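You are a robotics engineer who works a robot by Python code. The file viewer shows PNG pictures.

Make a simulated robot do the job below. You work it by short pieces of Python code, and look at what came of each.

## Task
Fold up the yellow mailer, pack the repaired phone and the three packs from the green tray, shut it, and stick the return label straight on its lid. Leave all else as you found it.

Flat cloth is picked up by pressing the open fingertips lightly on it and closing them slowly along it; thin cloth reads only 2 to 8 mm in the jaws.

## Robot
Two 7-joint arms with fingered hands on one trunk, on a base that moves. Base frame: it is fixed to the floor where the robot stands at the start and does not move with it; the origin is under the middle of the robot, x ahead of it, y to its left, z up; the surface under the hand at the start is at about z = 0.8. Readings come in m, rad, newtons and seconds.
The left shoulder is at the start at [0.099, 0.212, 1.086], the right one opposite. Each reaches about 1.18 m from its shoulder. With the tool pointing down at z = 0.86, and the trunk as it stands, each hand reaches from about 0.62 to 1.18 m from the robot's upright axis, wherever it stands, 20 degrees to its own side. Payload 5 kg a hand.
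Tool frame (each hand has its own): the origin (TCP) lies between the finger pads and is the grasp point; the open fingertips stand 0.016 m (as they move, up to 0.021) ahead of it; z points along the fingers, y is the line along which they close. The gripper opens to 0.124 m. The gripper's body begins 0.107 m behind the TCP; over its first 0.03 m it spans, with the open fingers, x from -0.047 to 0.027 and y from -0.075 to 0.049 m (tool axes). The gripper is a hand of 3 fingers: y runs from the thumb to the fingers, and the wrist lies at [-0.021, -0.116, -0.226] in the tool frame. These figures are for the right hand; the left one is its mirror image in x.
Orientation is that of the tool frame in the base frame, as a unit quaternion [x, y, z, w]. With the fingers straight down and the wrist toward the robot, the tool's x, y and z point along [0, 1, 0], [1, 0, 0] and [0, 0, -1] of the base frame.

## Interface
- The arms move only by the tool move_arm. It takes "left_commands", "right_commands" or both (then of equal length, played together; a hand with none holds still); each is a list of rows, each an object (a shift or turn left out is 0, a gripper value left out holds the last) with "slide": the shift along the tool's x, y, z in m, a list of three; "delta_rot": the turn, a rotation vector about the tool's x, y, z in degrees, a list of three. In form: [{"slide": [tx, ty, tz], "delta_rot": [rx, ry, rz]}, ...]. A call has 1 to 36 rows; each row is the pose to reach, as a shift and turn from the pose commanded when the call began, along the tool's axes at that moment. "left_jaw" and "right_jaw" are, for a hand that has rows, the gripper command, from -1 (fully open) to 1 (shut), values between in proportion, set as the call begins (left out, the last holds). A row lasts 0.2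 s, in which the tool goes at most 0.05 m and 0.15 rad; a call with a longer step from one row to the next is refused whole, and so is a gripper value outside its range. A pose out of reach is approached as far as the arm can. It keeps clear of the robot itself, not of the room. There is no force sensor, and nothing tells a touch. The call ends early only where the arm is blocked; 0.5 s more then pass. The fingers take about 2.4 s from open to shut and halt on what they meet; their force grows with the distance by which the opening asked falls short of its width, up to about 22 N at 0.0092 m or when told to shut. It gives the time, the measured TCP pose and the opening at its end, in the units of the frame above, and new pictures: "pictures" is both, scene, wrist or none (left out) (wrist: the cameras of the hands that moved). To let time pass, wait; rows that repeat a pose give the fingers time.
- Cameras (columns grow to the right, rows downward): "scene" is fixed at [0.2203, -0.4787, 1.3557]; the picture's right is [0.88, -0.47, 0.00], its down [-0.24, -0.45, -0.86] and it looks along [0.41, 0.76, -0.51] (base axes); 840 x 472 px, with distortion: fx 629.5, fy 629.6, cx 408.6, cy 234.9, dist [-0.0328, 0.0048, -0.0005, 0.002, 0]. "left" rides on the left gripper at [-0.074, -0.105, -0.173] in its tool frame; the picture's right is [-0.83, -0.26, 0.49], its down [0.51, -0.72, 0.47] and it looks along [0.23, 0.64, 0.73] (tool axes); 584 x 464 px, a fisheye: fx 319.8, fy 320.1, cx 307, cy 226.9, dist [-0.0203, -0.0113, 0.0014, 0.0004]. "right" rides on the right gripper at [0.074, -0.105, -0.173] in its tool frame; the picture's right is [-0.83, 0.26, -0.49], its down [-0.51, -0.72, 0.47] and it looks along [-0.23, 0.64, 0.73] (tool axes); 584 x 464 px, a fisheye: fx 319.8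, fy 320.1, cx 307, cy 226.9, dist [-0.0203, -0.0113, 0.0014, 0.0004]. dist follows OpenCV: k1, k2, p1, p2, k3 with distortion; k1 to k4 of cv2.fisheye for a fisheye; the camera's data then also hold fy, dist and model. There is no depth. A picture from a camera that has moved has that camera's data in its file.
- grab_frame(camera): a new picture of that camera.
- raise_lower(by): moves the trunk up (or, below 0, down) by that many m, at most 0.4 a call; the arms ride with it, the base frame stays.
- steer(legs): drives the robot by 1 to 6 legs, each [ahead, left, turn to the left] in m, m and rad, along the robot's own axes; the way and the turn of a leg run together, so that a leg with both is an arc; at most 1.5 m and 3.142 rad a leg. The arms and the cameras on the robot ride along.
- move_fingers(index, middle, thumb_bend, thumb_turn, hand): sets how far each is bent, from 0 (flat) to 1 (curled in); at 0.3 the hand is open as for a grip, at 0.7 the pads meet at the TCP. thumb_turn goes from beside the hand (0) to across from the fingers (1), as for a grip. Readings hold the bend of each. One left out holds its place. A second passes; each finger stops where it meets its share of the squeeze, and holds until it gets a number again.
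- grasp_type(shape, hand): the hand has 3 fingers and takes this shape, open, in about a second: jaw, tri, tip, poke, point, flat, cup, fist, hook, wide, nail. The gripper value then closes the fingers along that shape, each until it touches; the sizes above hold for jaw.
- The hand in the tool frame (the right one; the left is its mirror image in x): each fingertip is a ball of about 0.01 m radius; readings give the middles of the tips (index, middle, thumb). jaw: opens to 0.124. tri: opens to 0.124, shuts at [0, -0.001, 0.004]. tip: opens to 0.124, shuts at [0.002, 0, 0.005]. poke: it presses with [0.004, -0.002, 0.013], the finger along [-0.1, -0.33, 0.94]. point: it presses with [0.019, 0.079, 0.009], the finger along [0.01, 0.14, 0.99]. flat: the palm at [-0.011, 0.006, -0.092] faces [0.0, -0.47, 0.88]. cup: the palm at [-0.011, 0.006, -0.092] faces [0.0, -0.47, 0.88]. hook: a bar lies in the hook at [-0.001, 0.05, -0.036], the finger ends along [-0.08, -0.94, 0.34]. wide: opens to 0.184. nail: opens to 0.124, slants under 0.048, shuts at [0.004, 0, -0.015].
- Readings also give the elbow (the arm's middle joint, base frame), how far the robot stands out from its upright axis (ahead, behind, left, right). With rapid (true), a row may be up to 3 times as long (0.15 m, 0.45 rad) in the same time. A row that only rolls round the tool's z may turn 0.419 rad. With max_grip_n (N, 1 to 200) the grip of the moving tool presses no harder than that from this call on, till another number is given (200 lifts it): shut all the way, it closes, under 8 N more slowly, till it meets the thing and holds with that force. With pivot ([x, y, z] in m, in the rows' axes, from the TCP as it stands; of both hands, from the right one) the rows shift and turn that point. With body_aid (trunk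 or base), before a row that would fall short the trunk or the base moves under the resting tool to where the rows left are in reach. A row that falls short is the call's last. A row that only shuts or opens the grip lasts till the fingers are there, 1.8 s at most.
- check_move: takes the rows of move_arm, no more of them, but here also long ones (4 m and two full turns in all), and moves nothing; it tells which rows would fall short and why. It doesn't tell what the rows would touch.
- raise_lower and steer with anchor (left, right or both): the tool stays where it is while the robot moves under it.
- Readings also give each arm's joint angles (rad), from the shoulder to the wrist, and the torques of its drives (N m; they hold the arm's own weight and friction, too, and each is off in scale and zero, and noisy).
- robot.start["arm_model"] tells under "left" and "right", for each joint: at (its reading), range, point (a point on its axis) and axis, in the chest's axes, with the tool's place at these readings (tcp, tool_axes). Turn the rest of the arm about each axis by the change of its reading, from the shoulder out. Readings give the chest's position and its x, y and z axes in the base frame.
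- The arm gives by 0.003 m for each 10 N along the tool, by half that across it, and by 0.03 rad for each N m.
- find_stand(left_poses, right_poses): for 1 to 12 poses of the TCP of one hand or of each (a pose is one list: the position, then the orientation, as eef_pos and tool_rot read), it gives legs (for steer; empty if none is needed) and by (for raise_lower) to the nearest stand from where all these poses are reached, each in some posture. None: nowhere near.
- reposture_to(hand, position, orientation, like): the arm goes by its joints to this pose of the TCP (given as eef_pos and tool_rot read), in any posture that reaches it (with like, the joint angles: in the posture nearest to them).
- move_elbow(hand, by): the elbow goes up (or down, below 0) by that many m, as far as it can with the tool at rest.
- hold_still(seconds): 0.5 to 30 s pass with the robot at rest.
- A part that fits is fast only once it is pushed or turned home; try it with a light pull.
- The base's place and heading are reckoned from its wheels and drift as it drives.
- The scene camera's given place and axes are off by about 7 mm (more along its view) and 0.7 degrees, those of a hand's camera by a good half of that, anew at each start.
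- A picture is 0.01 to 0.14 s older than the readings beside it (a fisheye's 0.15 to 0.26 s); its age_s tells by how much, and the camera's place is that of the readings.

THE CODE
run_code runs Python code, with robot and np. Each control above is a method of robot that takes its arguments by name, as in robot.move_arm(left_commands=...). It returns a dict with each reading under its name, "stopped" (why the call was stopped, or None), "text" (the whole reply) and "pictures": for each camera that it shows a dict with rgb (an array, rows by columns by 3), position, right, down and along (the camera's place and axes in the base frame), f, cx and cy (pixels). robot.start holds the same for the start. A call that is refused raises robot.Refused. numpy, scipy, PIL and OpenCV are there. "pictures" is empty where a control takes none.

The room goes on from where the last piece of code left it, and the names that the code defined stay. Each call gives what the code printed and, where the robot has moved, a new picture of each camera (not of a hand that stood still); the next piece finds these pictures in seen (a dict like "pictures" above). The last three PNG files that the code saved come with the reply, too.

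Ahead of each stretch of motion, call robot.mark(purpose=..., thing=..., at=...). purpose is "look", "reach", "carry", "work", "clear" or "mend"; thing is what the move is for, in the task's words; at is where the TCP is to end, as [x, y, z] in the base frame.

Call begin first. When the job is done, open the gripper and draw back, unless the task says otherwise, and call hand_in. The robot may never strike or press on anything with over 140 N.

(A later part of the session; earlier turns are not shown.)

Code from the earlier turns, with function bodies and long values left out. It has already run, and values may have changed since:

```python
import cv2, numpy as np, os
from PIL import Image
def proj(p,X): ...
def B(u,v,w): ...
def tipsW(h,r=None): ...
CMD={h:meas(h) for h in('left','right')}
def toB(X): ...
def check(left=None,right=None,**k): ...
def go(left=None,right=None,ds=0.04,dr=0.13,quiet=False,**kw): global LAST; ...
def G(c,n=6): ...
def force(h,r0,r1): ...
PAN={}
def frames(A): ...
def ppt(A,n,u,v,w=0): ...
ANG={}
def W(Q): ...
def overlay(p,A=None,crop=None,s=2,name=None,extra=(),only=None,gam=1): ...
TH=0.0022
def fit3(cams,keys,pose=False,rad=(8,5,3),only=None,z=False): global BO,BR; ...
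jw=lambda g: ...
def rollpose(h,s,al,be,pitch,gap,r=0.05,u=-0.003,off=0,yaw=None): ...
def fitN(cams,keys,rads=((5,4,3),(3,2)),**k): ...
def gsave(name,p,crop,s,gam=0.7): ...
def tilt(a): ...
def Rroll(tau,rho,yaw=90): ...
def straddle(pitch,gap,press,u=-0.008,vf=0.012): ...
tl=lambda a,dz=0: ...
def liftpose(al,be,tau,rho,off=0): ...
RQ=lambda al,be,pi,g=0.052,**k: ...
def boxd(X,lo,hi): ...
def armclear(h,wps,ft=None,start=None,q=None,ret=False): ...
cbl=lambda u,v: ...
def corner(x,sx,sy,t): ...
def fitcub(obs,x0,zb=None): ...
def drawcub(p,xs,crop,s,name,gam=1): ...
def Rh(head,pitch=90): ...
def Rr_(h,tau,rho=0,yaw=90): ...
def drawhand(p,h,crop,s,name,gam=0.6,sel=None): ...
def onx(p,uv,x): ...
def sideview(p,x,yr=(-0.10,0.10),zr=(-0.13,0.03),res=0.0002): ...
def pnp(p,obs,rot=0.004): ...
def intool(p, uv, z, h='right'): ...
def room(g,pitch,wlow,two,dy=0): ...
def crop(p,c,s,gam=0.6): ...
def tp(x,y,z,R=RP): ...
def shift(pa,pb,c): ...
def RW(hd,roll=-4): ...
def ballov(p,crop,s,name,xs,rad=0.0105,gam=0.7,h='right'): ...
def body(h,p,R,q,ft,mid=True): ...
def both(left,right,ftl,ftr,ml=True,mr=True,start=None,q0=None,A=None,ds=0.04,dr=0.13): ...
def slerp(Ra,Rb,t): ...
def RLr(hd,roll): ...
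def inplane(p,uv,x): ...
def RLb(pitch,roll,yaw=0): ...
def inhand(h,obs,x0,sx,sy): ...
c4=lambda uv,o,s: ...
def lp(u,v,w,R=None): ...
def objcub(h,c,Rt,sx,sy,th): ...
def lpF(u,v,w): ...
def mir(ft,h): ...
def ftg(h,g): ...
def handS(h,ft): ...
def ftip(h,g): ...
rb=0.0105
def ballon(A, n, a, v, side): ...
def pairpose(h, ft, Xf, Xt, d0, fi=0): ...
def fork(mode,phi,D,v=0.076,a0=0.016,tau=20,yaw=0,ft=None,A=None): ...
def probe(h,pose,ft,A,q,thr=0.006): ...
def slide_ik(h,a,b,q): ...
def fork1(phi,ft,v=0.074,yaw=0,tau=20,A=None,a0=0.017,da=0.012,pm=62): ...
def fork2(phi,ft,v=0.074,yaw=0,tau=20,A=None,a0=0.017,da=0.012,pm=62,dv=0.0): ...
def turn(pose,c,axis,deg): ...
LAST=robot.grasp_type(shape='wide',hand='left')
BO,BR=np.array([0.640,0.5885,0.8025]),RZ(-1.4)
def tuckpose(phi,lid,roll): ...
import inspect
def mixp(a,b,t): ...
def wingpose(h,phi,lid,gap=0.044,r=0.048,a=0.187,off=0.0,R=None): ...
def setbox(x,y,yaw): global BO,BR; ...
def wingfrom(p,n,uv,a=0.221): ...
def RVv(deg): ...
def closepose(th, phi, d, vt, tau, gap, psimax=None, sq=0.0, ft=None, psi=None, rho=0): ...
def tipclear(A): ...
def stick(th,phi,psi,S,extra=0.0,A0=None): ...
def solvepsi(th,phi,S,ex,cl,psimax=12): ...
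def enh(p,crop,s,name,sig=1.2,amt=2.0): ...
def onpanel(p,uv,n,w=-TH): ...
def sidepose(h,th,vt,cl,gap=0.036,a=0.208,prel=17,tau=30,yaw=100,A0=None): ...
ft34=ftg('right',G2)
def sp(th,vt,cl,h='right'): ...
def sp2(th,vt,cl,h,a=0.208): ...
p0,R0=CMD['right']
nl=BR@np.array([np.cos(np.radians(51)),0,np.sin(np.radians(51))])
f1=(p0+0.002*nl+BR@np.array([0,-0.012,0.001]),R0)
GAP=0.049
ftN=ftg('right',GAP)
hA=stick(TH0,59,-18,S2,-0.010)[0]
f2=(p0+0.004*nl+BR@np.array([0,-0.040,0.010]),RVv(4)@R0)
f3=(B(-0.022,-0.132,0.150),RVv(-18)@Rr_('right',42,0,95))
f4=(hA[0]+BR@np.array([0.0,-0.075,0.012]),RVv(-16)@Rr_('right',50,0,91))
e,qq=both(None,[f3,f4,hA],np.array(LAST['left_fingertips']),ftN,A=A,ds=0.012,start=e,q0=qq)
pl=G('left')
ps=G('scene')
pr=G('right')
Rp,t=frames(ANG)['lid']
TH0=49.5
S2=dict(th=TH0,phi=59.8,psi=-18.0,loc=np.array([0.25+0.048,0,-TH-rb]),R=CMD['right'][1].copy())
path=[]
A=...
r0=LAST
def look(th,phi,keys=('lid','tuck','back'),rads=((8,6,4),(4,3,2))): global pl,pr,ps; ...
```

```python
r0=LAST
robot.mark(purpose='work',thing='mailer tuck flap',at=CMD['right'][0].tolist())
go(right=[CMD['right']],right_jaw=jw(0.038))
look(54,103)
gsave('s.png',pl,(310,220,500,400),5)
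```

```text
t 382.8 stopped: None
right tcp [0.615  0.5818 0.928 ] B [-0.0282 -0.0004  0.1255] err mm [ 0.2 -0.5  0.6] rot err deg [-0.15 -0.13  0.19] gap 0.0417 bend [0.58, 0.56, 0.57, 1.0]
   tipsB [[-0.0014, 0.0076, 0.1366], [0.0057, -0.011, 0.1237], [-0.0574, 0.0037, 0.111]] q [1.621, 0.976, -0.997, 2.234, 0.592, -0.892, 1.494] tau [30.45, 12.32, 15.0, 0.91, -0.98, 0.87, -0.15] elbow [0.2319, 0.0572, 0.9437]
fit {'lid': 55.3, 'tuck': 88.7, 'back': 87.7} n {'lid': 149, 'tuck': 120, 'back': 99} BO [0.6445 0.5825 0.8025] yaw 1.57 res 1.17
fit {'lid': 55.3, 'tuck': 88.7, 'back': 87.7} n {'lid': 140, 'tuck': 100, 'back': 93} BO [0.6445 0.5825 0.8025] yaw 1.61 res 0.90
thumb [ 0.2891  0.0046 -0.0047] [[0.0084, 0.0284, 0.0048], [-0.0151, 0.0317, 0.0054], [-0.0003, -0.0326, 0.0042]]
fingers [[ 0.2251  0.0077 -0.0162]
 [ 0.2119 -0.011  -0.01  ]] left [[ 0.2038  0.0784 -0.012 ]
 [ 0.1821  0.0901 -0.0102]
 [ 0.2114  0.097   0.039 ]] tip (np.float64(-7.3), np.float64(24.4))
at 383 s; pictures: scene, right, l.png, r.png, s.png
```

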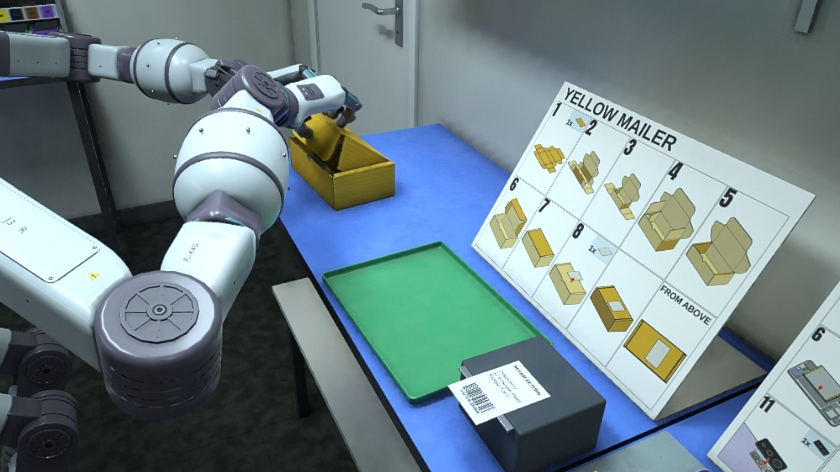

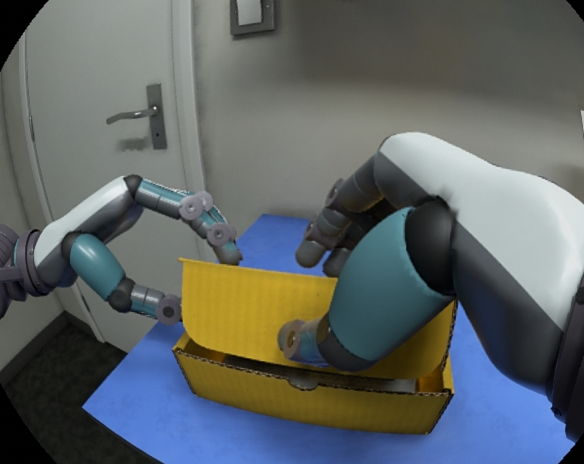

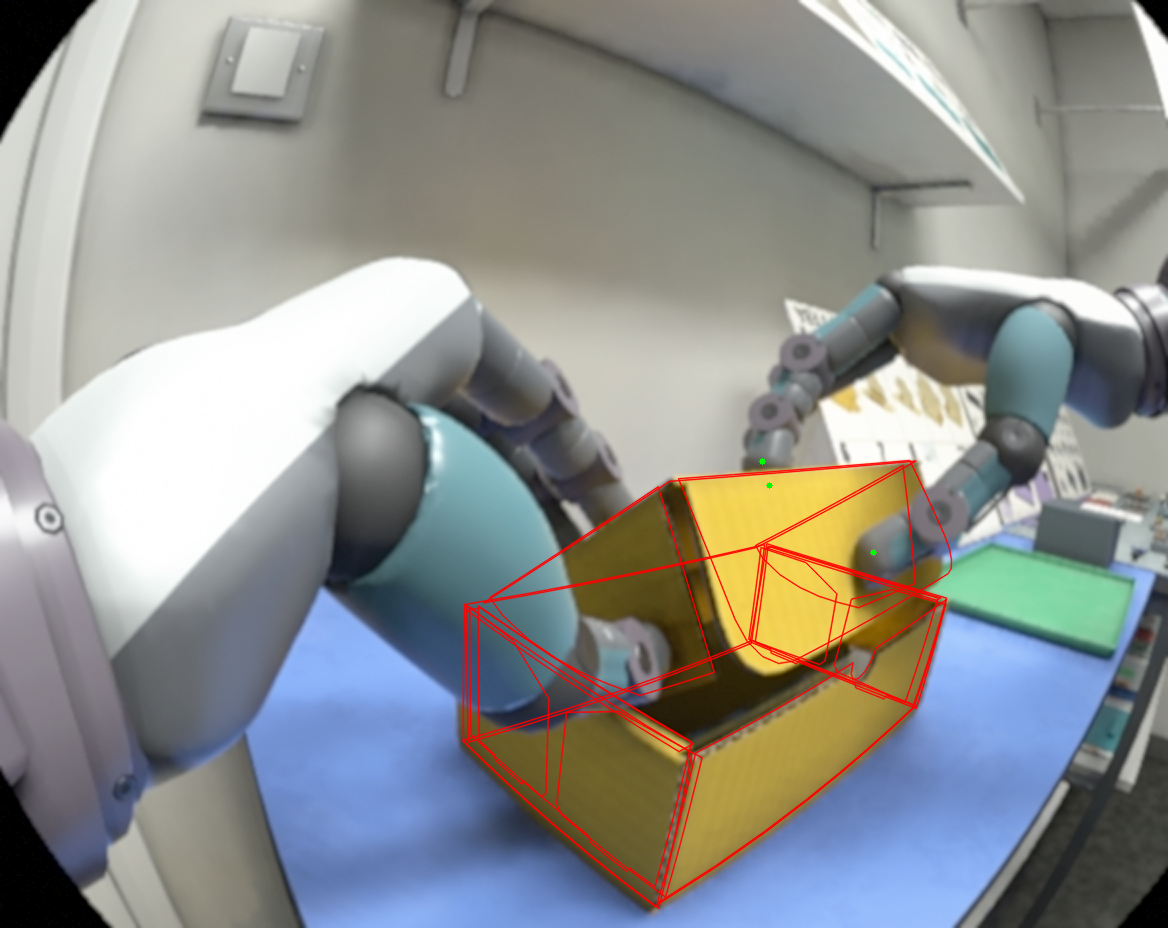

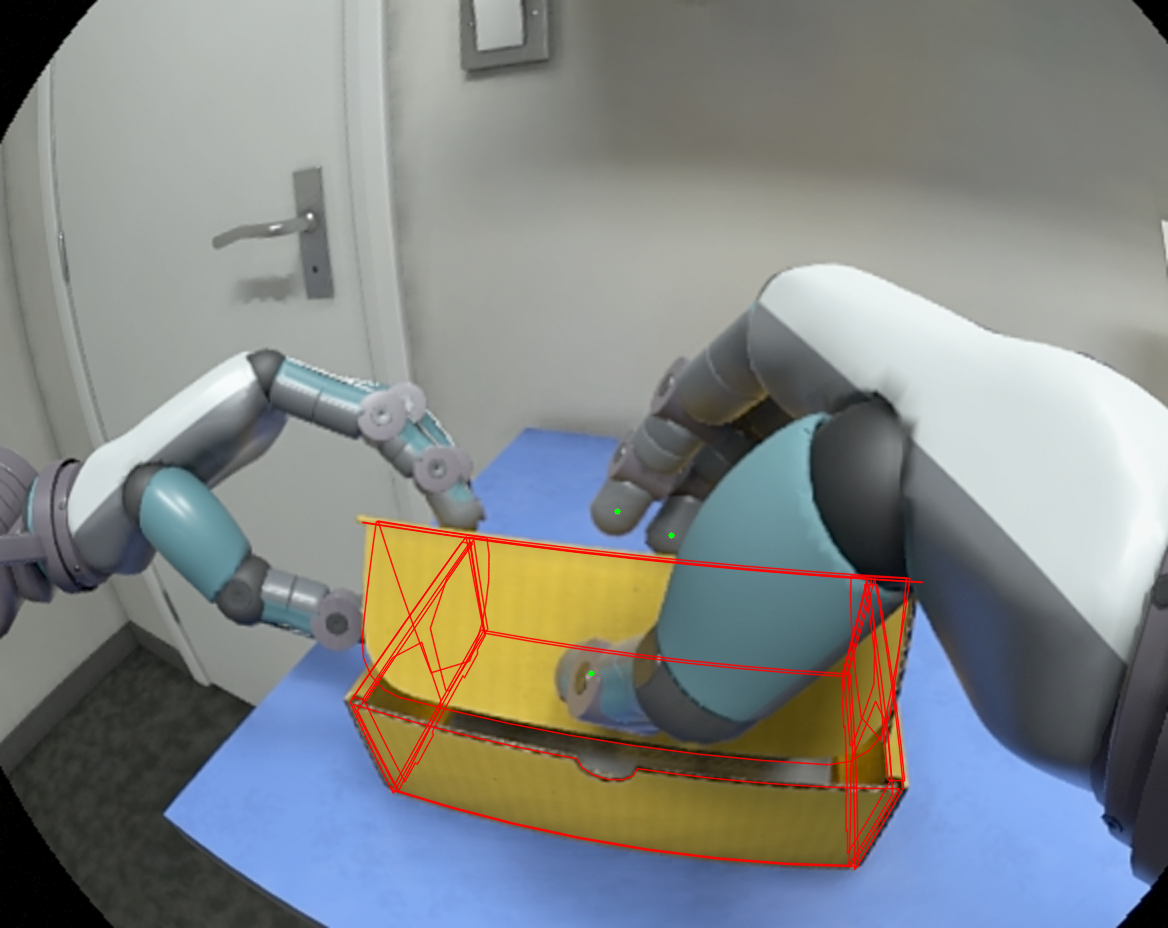

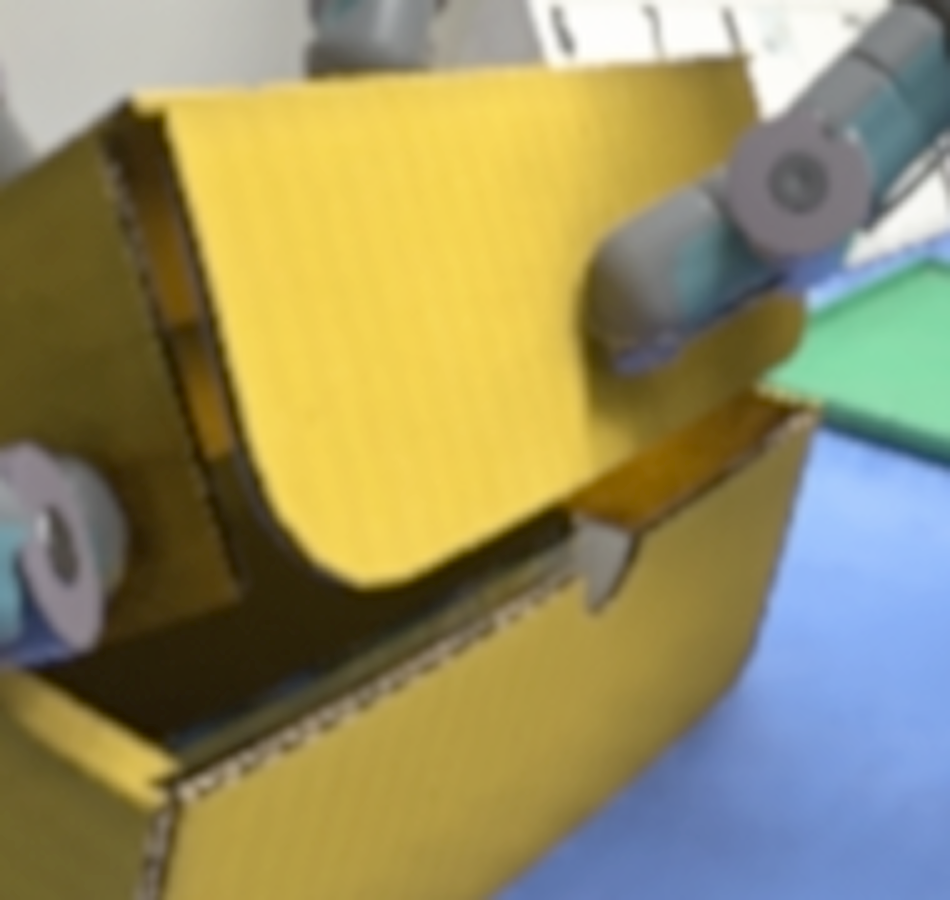

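```python
notuck=[k for k in PAN if k not in('tuck','wingL','wingR')]
def tuckfit(p,pts):
    o=PAN['tuck']['out'];d=np.concatenate([np.linspace(a,b,40) for a,b in zip(o,np.roll(o,-1,0))]);res=[]
    for phi in np.arange(80,120,0.5):
        A=dict(ANG);A['tuck']=phi;Rp,t=frames(A)['tuck'];uv=proj(p,W(np.c_[d,np.full(len(d),-TH)]@Rp.T+t))
        res.append((np.sqrt(np.mean([np.min(((uv-x)**2).sum(1)) for x in pts])),phi))
    return min(res)
def outer(p,crop,s,name,gam=0.7,keys=('tuck','lid','front')):
    im=cv2.resize(p['rgb'][crop[1]:crop[3],crop[0]:crop[2]],None,fx=s,fy=s,interpolation=cv2.INTER_CUBIC);im=(255*(im/255.)**gam).astype(np.uint8);F=frames(ANG)
    for n in keys:
        o=PAN[n]['out'];d=np.concatenate([np.linspace(a,b,8) for a,b in zip(o,np.roll(o,-1,0))]);X=W(np.c_[d,np.full(len(d),-TH)]@F[n][0].T+F[n][1])
        cv2.polylines(im,[(((proj(p,X)-crop[:2]+.5)*s-.5)*16).astype(np.int32)],True,(255,0,0),1,cv2.LINE_AA,4)
    Image.fromarray(im).save(name)
ANG.update(lid=53,back=90,tuck=100)
sv=(BO.copy(),BR.copy())
for r_ in((5,4,3),(3,2)): fit3([pl],['lid','front'],pose=True,rad=r_,only=notuck)
pts=(np.array([[210,300],[248,465],[300,545],[380,583],[480,538],[600,470],[740,395],[803,320]])+.5)/5-.5+[310,220]
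r=tuckfit(pl,pts);print(r);ANG['tuck']=r[1];print(tipclear(ANG))
Rp,t=frames(ANG)['tuck'];print('thumb',(toB(tipsW('right')[2])-t)@Rp)
outer(pl,(220,200,500,464),4,'l.png');outer(ps,(270,95,410,215),8,'s.png');outer(pr,(160,240,480,450),3.5,'r.png')
```

```text
fit {'lid': 52.4, 'front': 89.6} n {'lid': 55, 'front': 65} BO [0.6436 0.585  0.8025] yaw 1.54 res 0.81
fit {'lid': 52.4, 'front': 89.7} n {'lid': 52, 'front': 65} BO [0.6436 0.5846 0.8025] yaw 1.57 res 0.72
(np.float64(2.05696871170886), np.float64(100.0))
(np.float64(-2.4), np.float64(18.9))
thumb [ 0.2876  0.0024 -0.0089]
at 383 s; pictures: l.png, s.png, r.png
```

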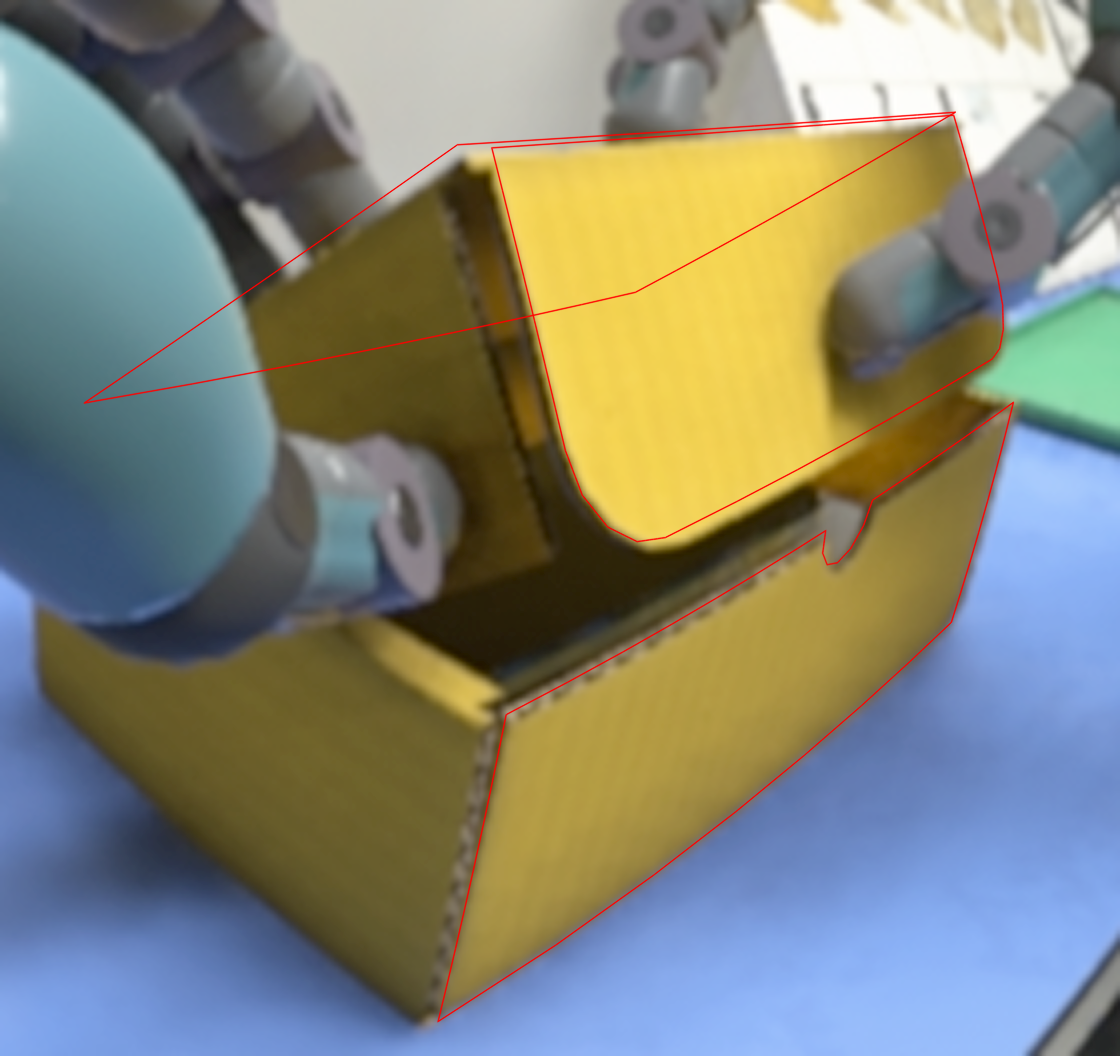

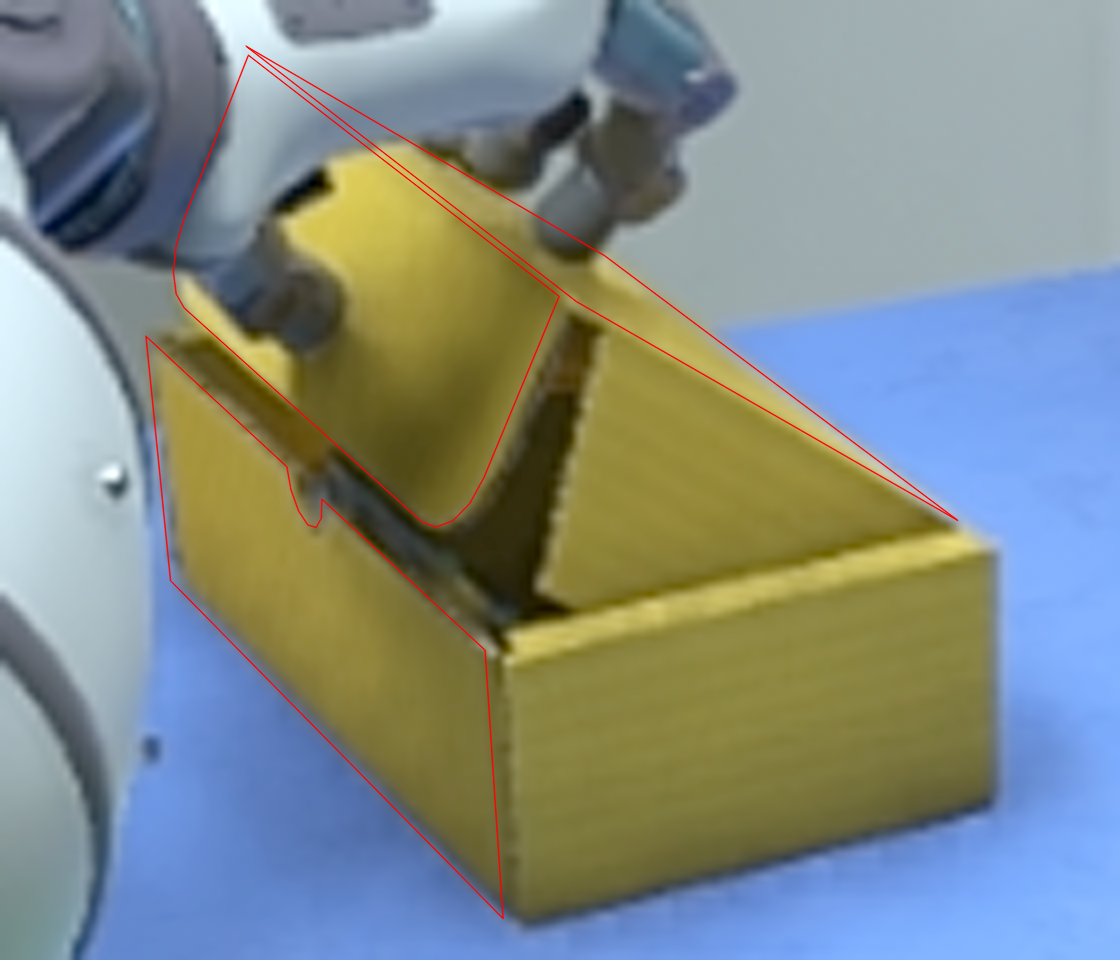

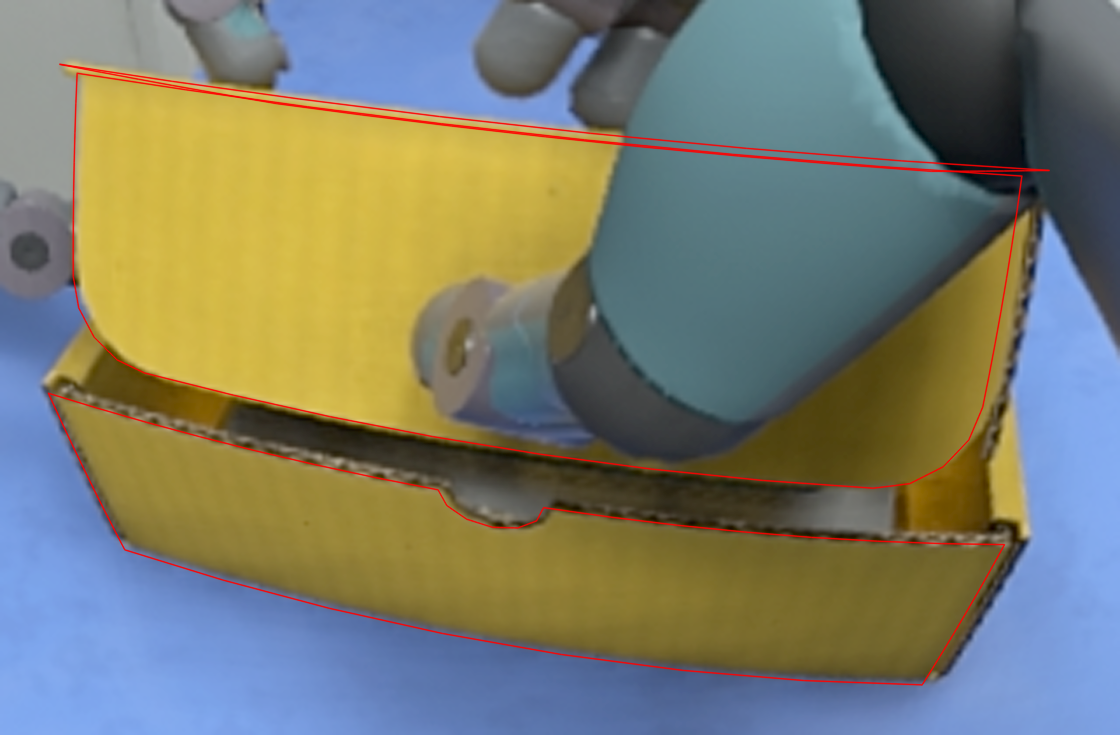

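```python
ANG.update(lid=53.3,front=89)
p0,R0=CMD['right'];fa=ftg('right',0.038);fb=ftg('right',0.031)
Xf=toB(p0+R0@fa[1]);Rt,_=frames(ANG)['tuck']
Rn=RVv(-5.0)@R0;pn=W(Xf)-Rn@fb[1]
print('thumb move in tuck frame',((toB(pn+Rn@fb[2])-toB(p0+R0@fa[2]))@Rt).round(4))
robot.mark(purpose='work',thing='mailer tuck flap',at=pn.tolist())
go(right=[(pn,Rn,0.003),(pn,Rn)],right_jaw=jw(0.031))
pl=G('left');ps=G('scene');pr=G('right')
ANG.update(tuck=107)
for r_ in((5,4,3),(3,2)): fit3([pl,ps,pr],['lid','front'],pose=True,rad=r_,only=notuck)
print(tipclear(ANG),LAST['right_fingertips'])
Rp,t=frames(ANG)['tuck'];print('thumb',(toB(tipsW('right')[2])-t)@Rp)
outer(pl,(220,200,500,464),4,'l.png');outer(ps,(270,95,410,215),8,'s.png');outer(pr,(160,240,480,450),3.5,'r.png')
```

```text
thumb move in tuck frame [-0.0016 -0.0005  0.0075]
t 384.0 stopped: None
right tcp [0.6166 0.5809 0.9288] B [-0.0271 -0.003   0.1263] err mm [-1.2 -1.3  2.6] rot err deg [-0.14  0.17 -0.07] gap 0.0394 bend [0.59, 0.57, 0.57, 1.0]
   tipsB [[-0.0033, 0.0049, 0.1388], [0.0052, -0.0143, 0.1261], [-0.0543, 0.0016, 0.1104]] q [1.567, 0.976, -0.977, 2.248, 0.469, -0.855, 1.524] tau [29.63, 13.26, 14.82, 1.25, -1.05, 0.82, -0.2] elbow [0.2251, 0.0567, 0.9289]
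fit {'lid': 51.7, 'front': 88.1} n {'lid': 145, 'front': 241} BO [0.6453 0.5832 0.8025] yaw 2.36 res 0.90
fit {'lid': 51.8, 'front': 88.4} n {'lid': 145, 'front': 227} BO [0.6453 0.583  0.8025] yaw 2.27 res 0.77
(np.float64(6.6), np.float64(16.7)) [[0.0087, 0.0262, 0.0047], [-0.0155, 0.03, 0.0057], [0.0001, -0.0316, 0.0038]]
thumb [ 0.2876  0.004  -0.0113]
at 384 s; pictures: scene, right, l.png, s.png, r.png
```

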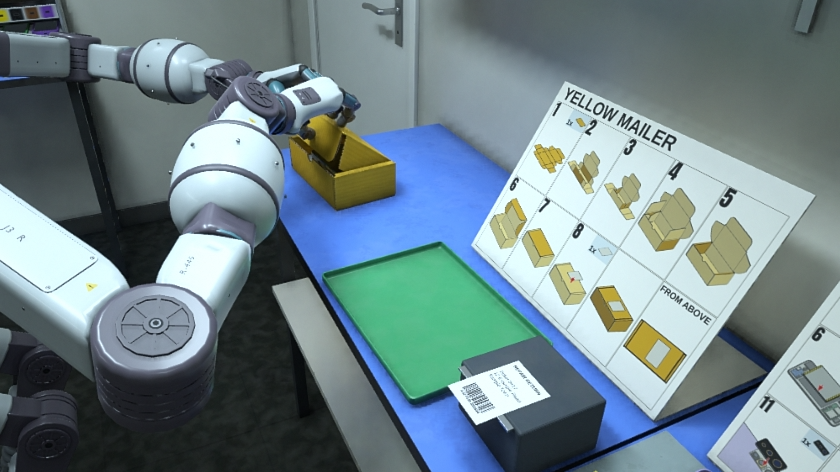

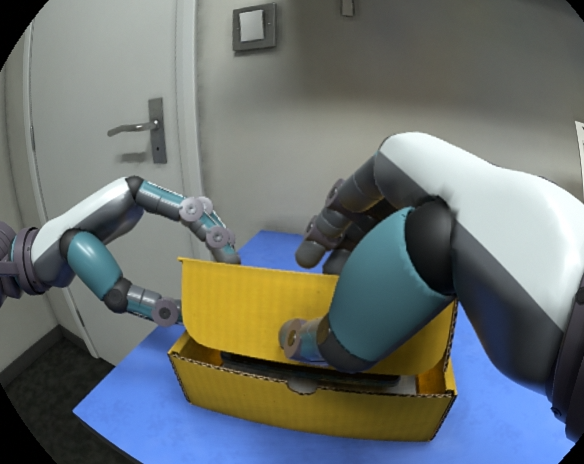

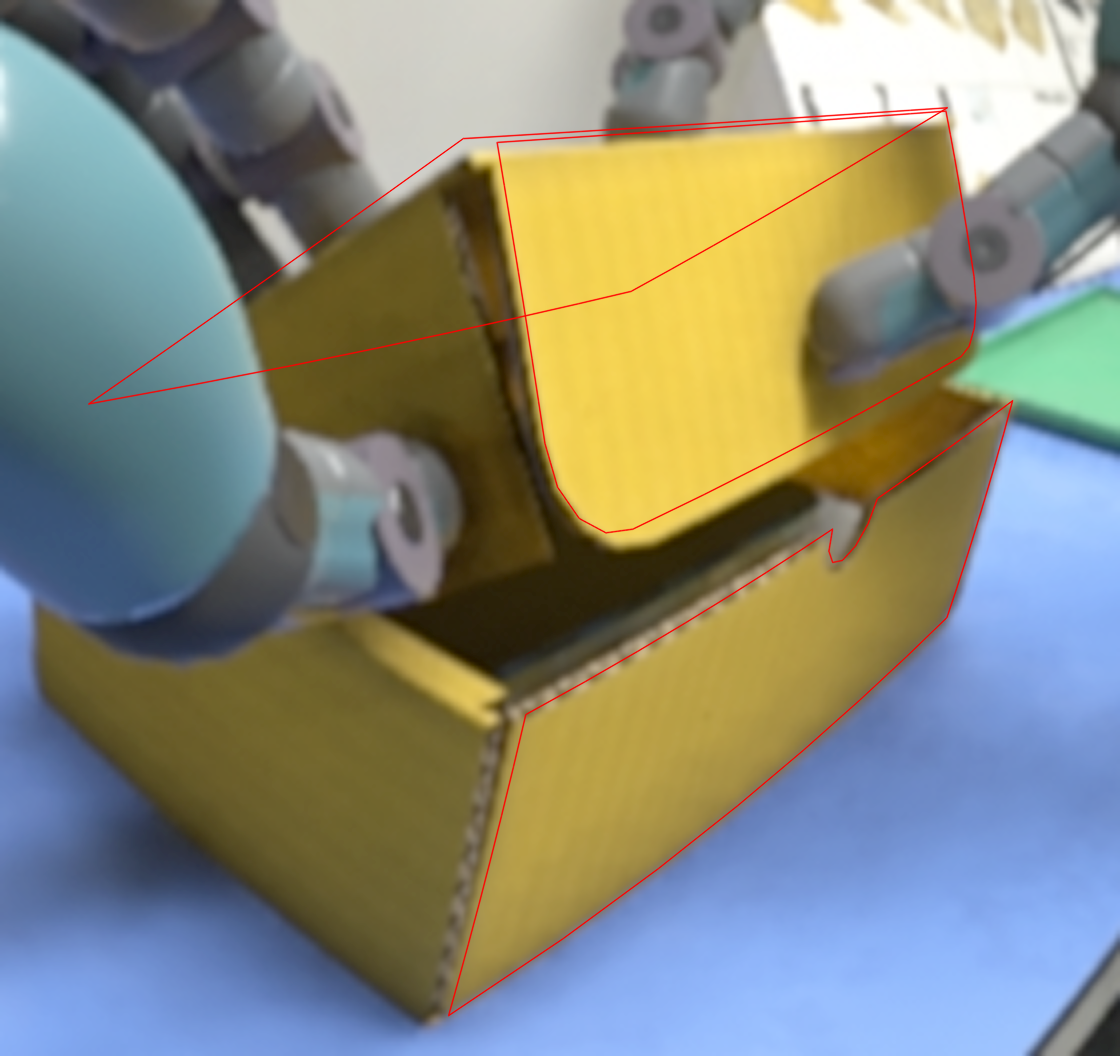

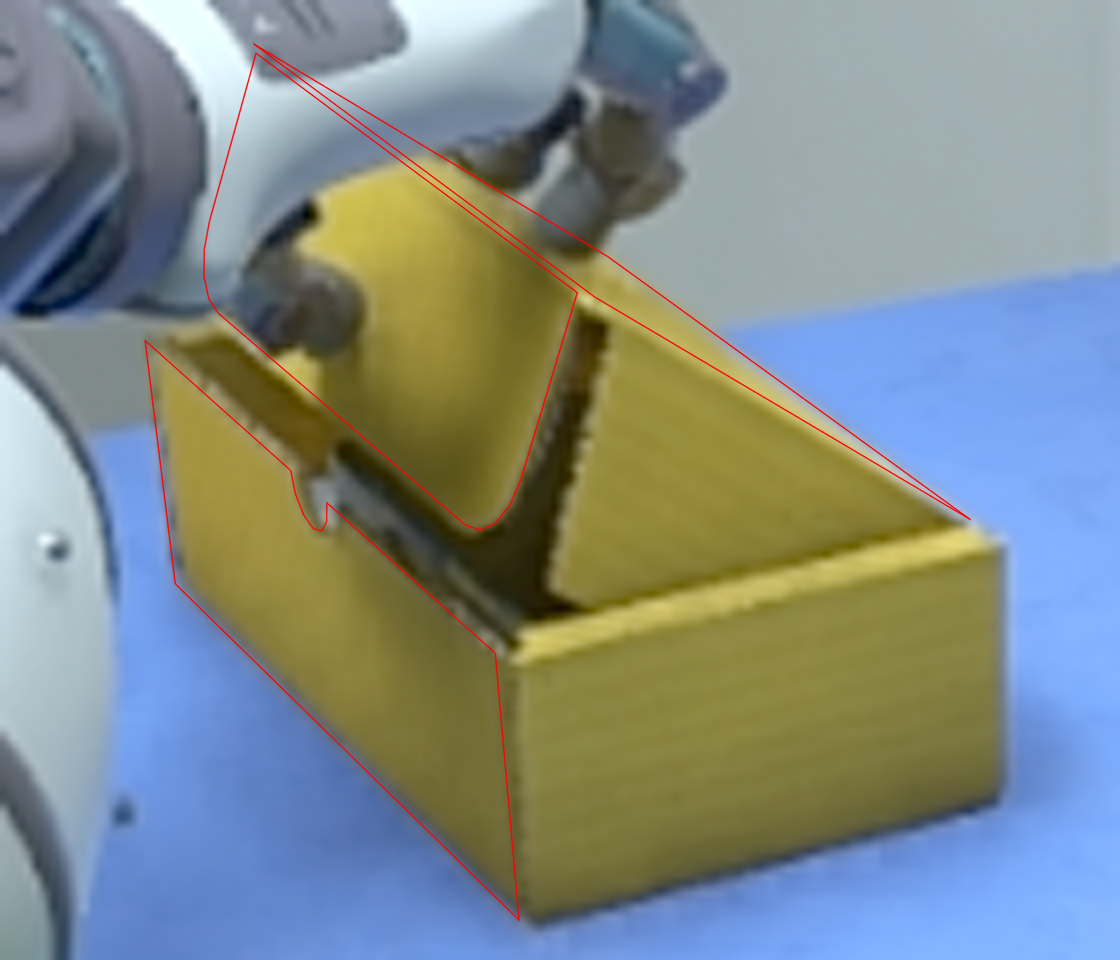

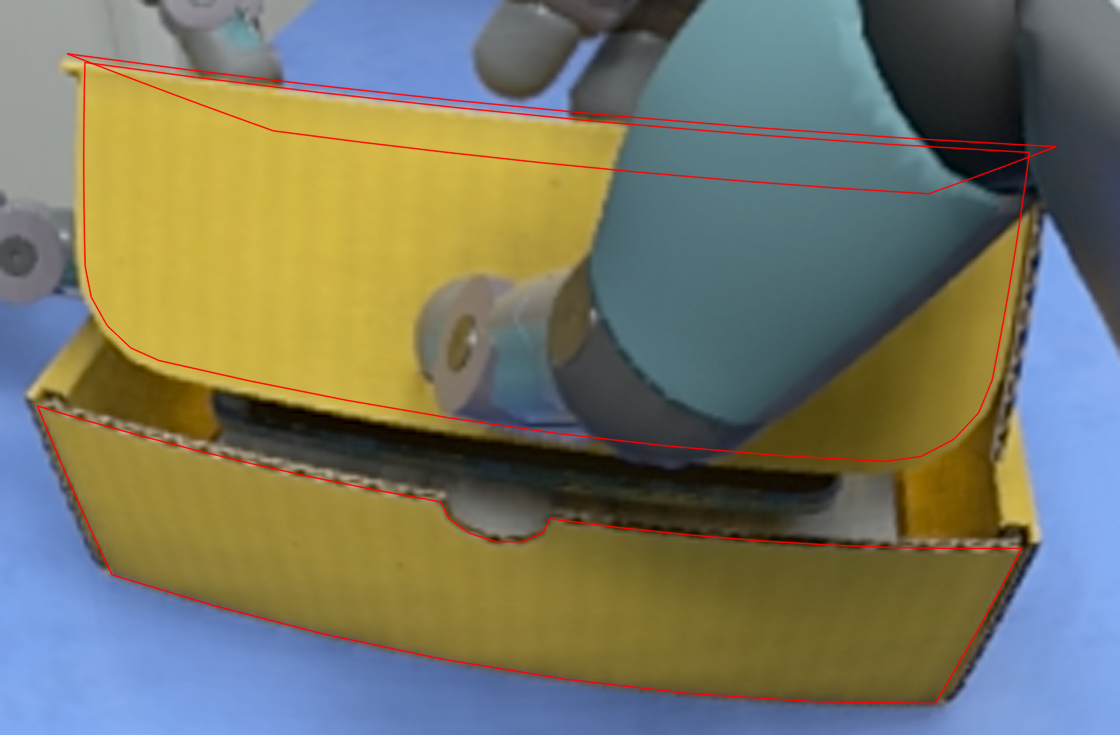

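```python
ANG.update(lid=53,tuck=106.5)
p0,R0=CMD['left'];nl=BR@np.array([np.cos(np.radians(53)),0,np.sin(np.radians(53))])
g1=(p0+0.003*nl+BR@np.array([0,0.010,0.001]),R0);g2=(p0+0.004*nl+BR@np.array([0,0.045,0.012]),RVv(3)@R0)
robot.mark(purpose='clear',thing='left wing of the mailer lid',at=g2[0].tolist())
go(left=[g1+(0.01,),g2+(0.018,)])
pl=G('left');ps=G('scene');pr=G('right')
ANG.update(wingL=87)
for r_ in((5,4,3),(3,2)): fit3([pl,ps,pr],['lid','front'],pose=True,rad=r_,only=notuck)
print(tipclear(ANG),LAST['right_fingertips'])
outer(pl,(260,200,540,464),4,'l.png');outer(ps,(270,95,410,215),8,'s.png');outer(pr,(160,240,480,450),3.5,'r.png')
```

```text
t 385.6 stopped: None
left tcp [0.6393 0.72   0.9198] B [-0.0006  0.1371  0.1173] err mm [-0.7 -0.9 -1.5] rot err deg [ 0.21 -0.08  0.31] gap 0.0328 bend [0.6, 0.59, 0.6, 1.0]
   tipsB [[0.0148, 0.1236, 0.1355], [0.0307, 0.1343, 0.1189], [-0.0218, 0.1409, 0.0999]] q [2.138, 1.061, -1.777, 1.951, 1.23, 0.154, 0.915] tau [22.29, -0.08, 31.51, 1.1, 0.11, 1.93, -0.31] elbow [0.2356, 1.2602, 1.0647]
fit {'lid': 52.0, 'front': 87.4} n {'lid': 125, 'front': 258} BO [0.647  0.5827 0.8025] yaw 2.65 res 1.01
fit {'lid': 52.1, 'front': 87.2} n {'lid': 122, 'front': 242} BO [0.6472 0.5827 0.8025] yaw 2.58 res 0.85
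(np.float64(7.7), np.float64(16.2)) [[0.0093, 0.0249, 0.0052], [-0.0154, 0.0307, 0.0048], [-0.0007, -0.0287, 0.0029]]
at 386 s; pictures: scene, left, l.png, s.png, r.png
```

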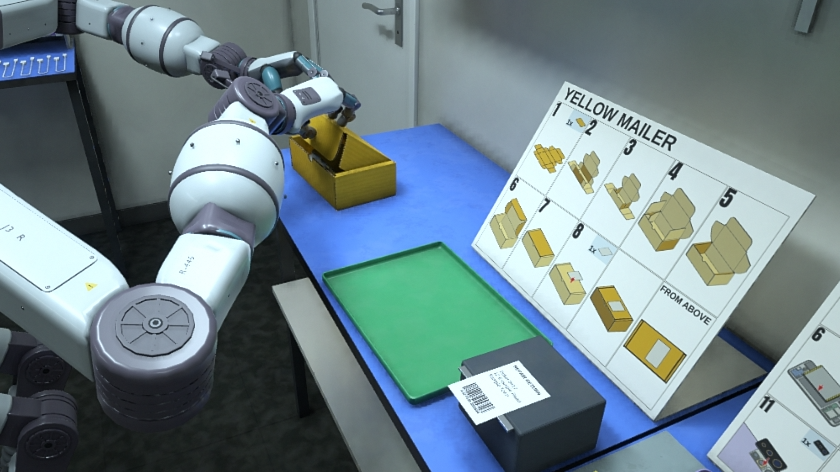

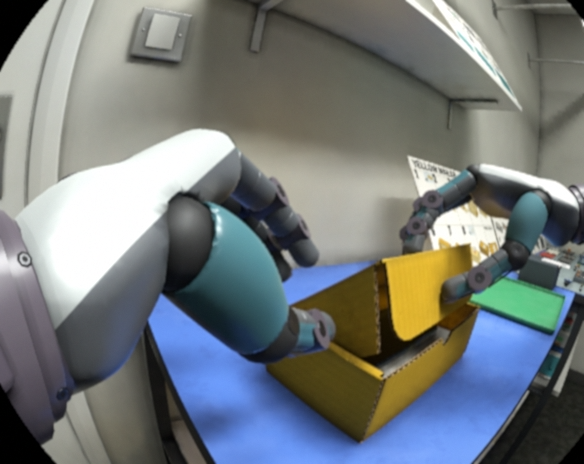

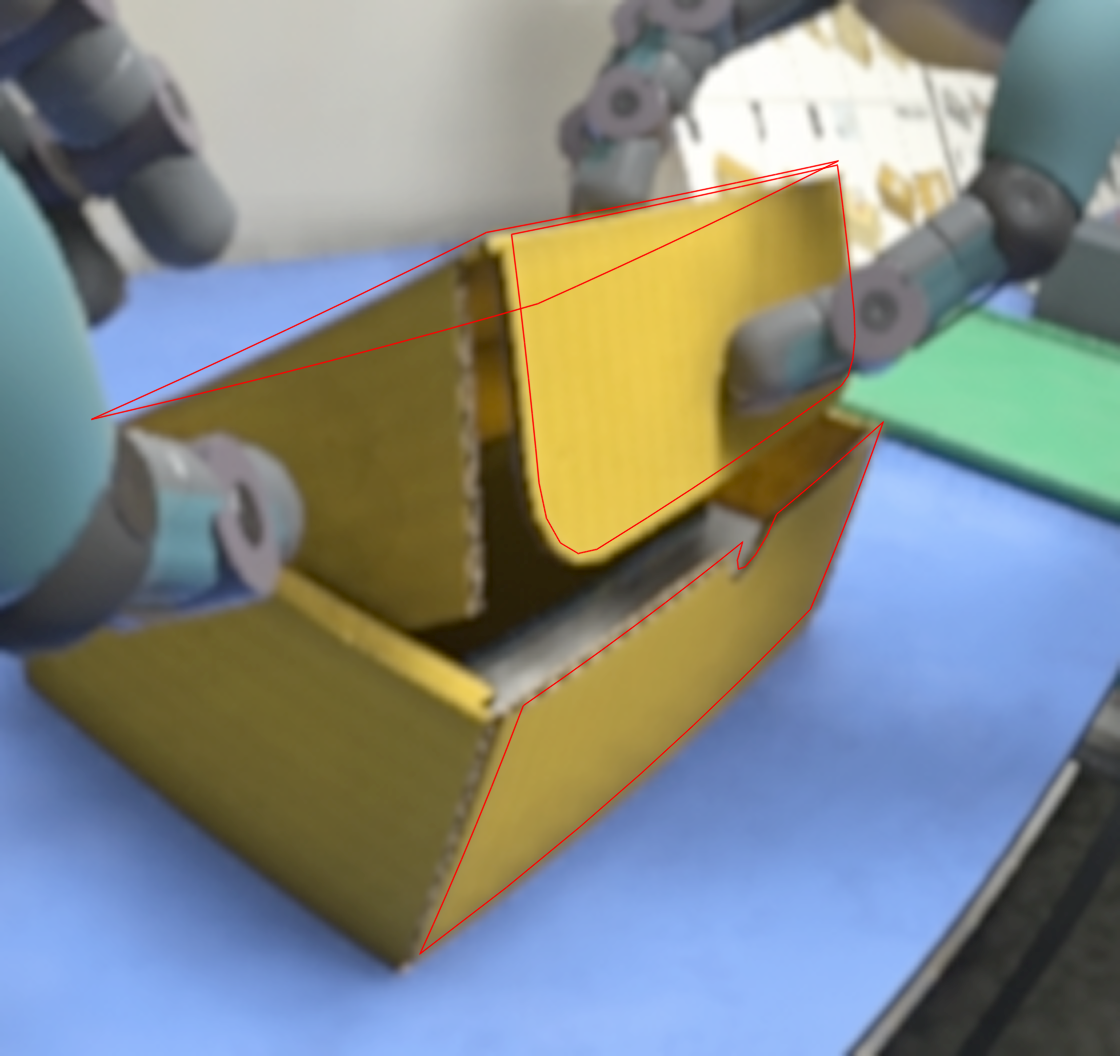

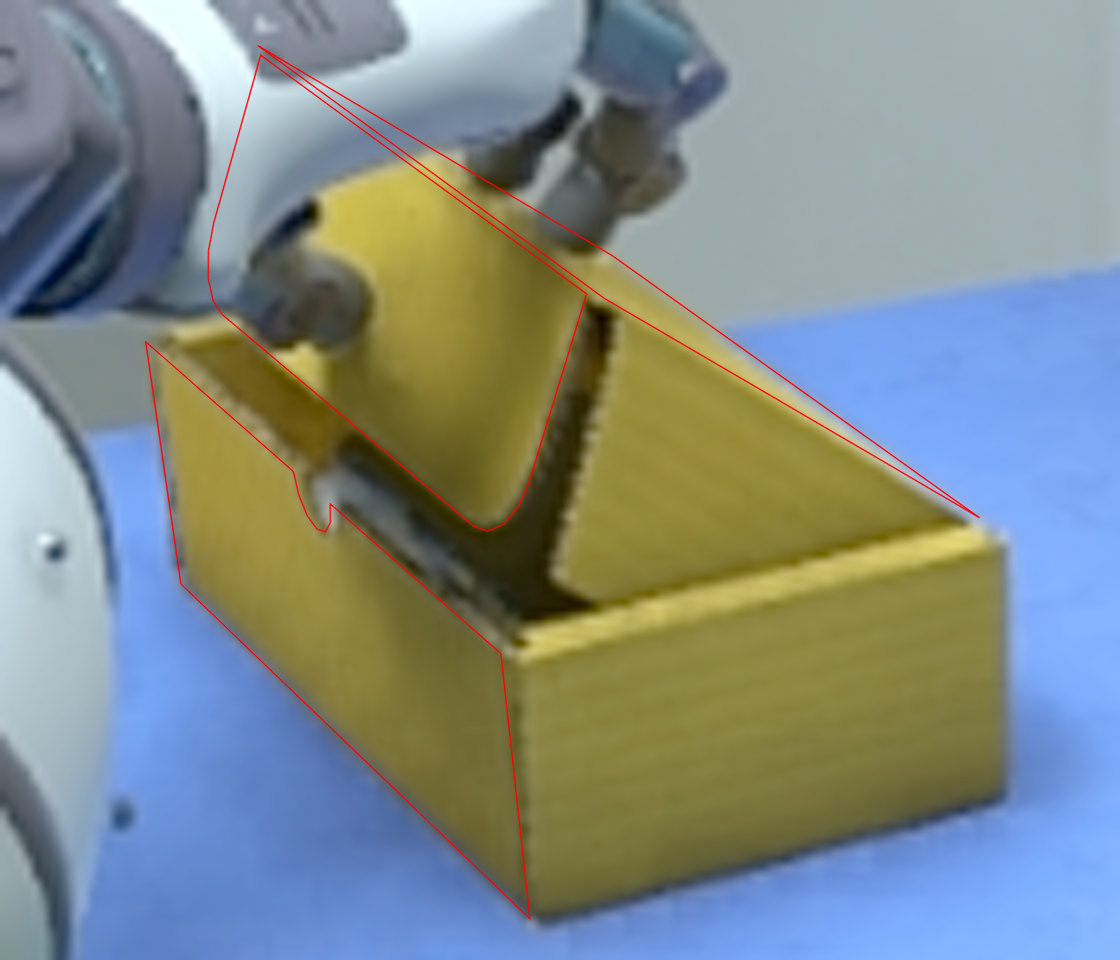

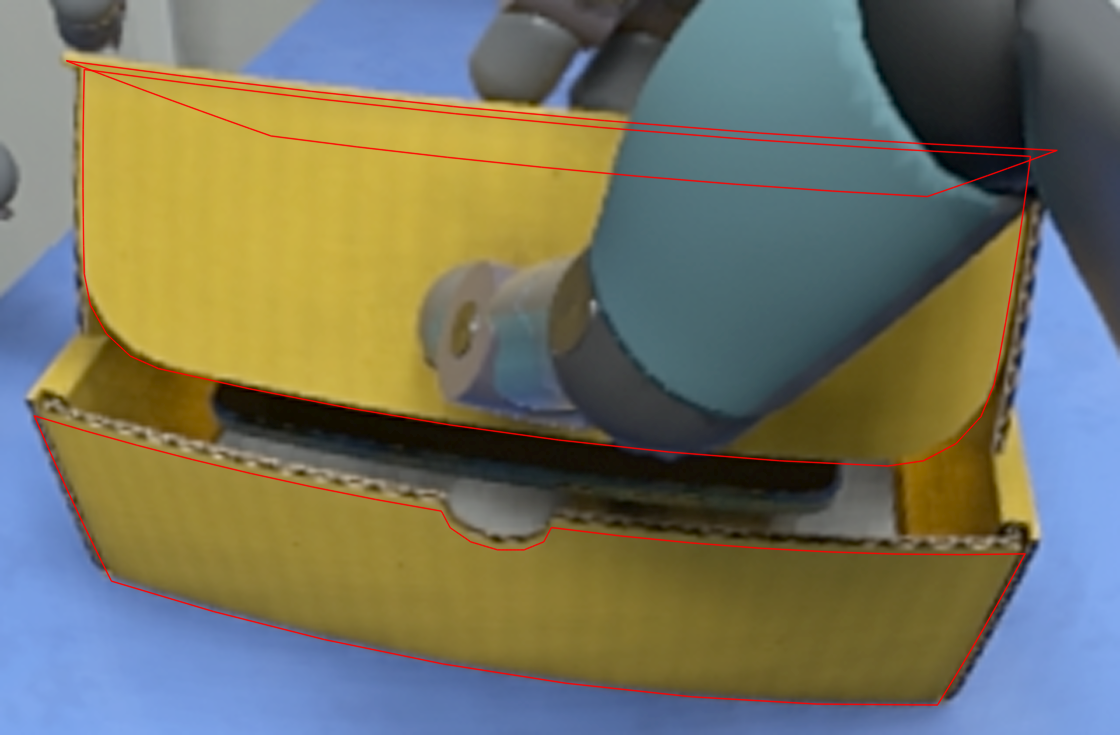

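```python
ANG.update(front=88.5,tuck=108);setbox(0.6465,0.5828,2.5)
Hc=W(ppt(ANG,'lid',0.13,0,-TH/2));ftr=np.array(LAST['right_fingertips'])
P0=CMD['right'];q=np.array(LAST['right_joint angles']);path=[]
for dth in(5,10,14.5):
    w=turn(P0,Hc,(0,1,0),-dth);A=dict(ANG);A['lid']+=dth;q,m,o=probe('right',w,ftr,A,q,0.008);print(dth,toB(w[0]),m,tipclear(A),[x for x in o if x[2] not in('lid','tuck')]);path.append(w+(0.008,))
r0=LAST
robot.mark(purpose='work',thing='mailer lid and tuck flap',at=path[-1][0].tolist())
go(right=path)
print(force('right',r0,LAST))
pl=G('left');ps=G('scene');pr=G('right')
ANG.update(lid=66)
for r_ in((6,5,4,3),(3,2)): fit3([pl,ps,pr],['lid','front'],pose=True,rad=r_,only=notuck)
print(tipclear(ANG),LAST['right_fingertips'])
outer(pl,(260,200,540,464),4,'l.png');outer(ps,(270,95,410,215),8,'s.png');outer(pr,(160,240,480,450),3.5,'r.png')
```

```text
5 [-0.0333  0.0006  0.1156] m 0.25 e 0.000 (np.float64(6.1), np.float64(5.5)) []
10 [-0.0372  0.0006  0.1072] m 0.24 e 0.000 (np.float64(5.8), np.float64(-4.8)) []
14.5 [-0.04    0.0006  0.0993] m 0.24 e 0.000 (np.float64(6.3), np.float64(-14.0)) [(2, 'thumbtip', 'front')]
t 387.3 stopped: None
right tcp [0.6033 0.5812 0.9035] B [-0.0432  0.0003  0.101 ] err mm [-3.2 -0.5  1.7] rot err deg [-0.06 -0.12  0.18] gap 0.0377 bend [0.61, 0.56, 0.57, 1.0]
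   tipsB [[-0.0243, 0.0087, 0.1184], [-0.012, -0.0119, 0.11], [-0.0634, 0.0038, 0.0807]] q [1.323, 0.97, -0.902, 2.285, -0.012, -0.695, 1.649] tau [25.11, 16.5, 12.63, 5.77, -0.49, 0.54, -0.21] elbow [0.1809, 0.0585, 0.8733]
[-12.9  -7.6   0.4]
fit {'lid': 65.8, 'front': 87.5} n {'lid': 129, 'front': 183} BO [0.6473 0.5831 0.8025] yaw 2.53 res 0.97
fit {'lid': 65.8, 'front': 88.0} n {'lid': 121, 'front': 180} BO [0.6473 0.5832 0.8025] yaw 2.46 res 0.88
(np.float64(6.6), np.float64(-12.5)) [[0.0093, 0.0249, 0.0052], [-0.0154, 0.0307, 0.0048], [-0.0007, -0.0287, 0.0029]]
at 387 s; pictures: scene, right, l.png, s.png, r.png
```

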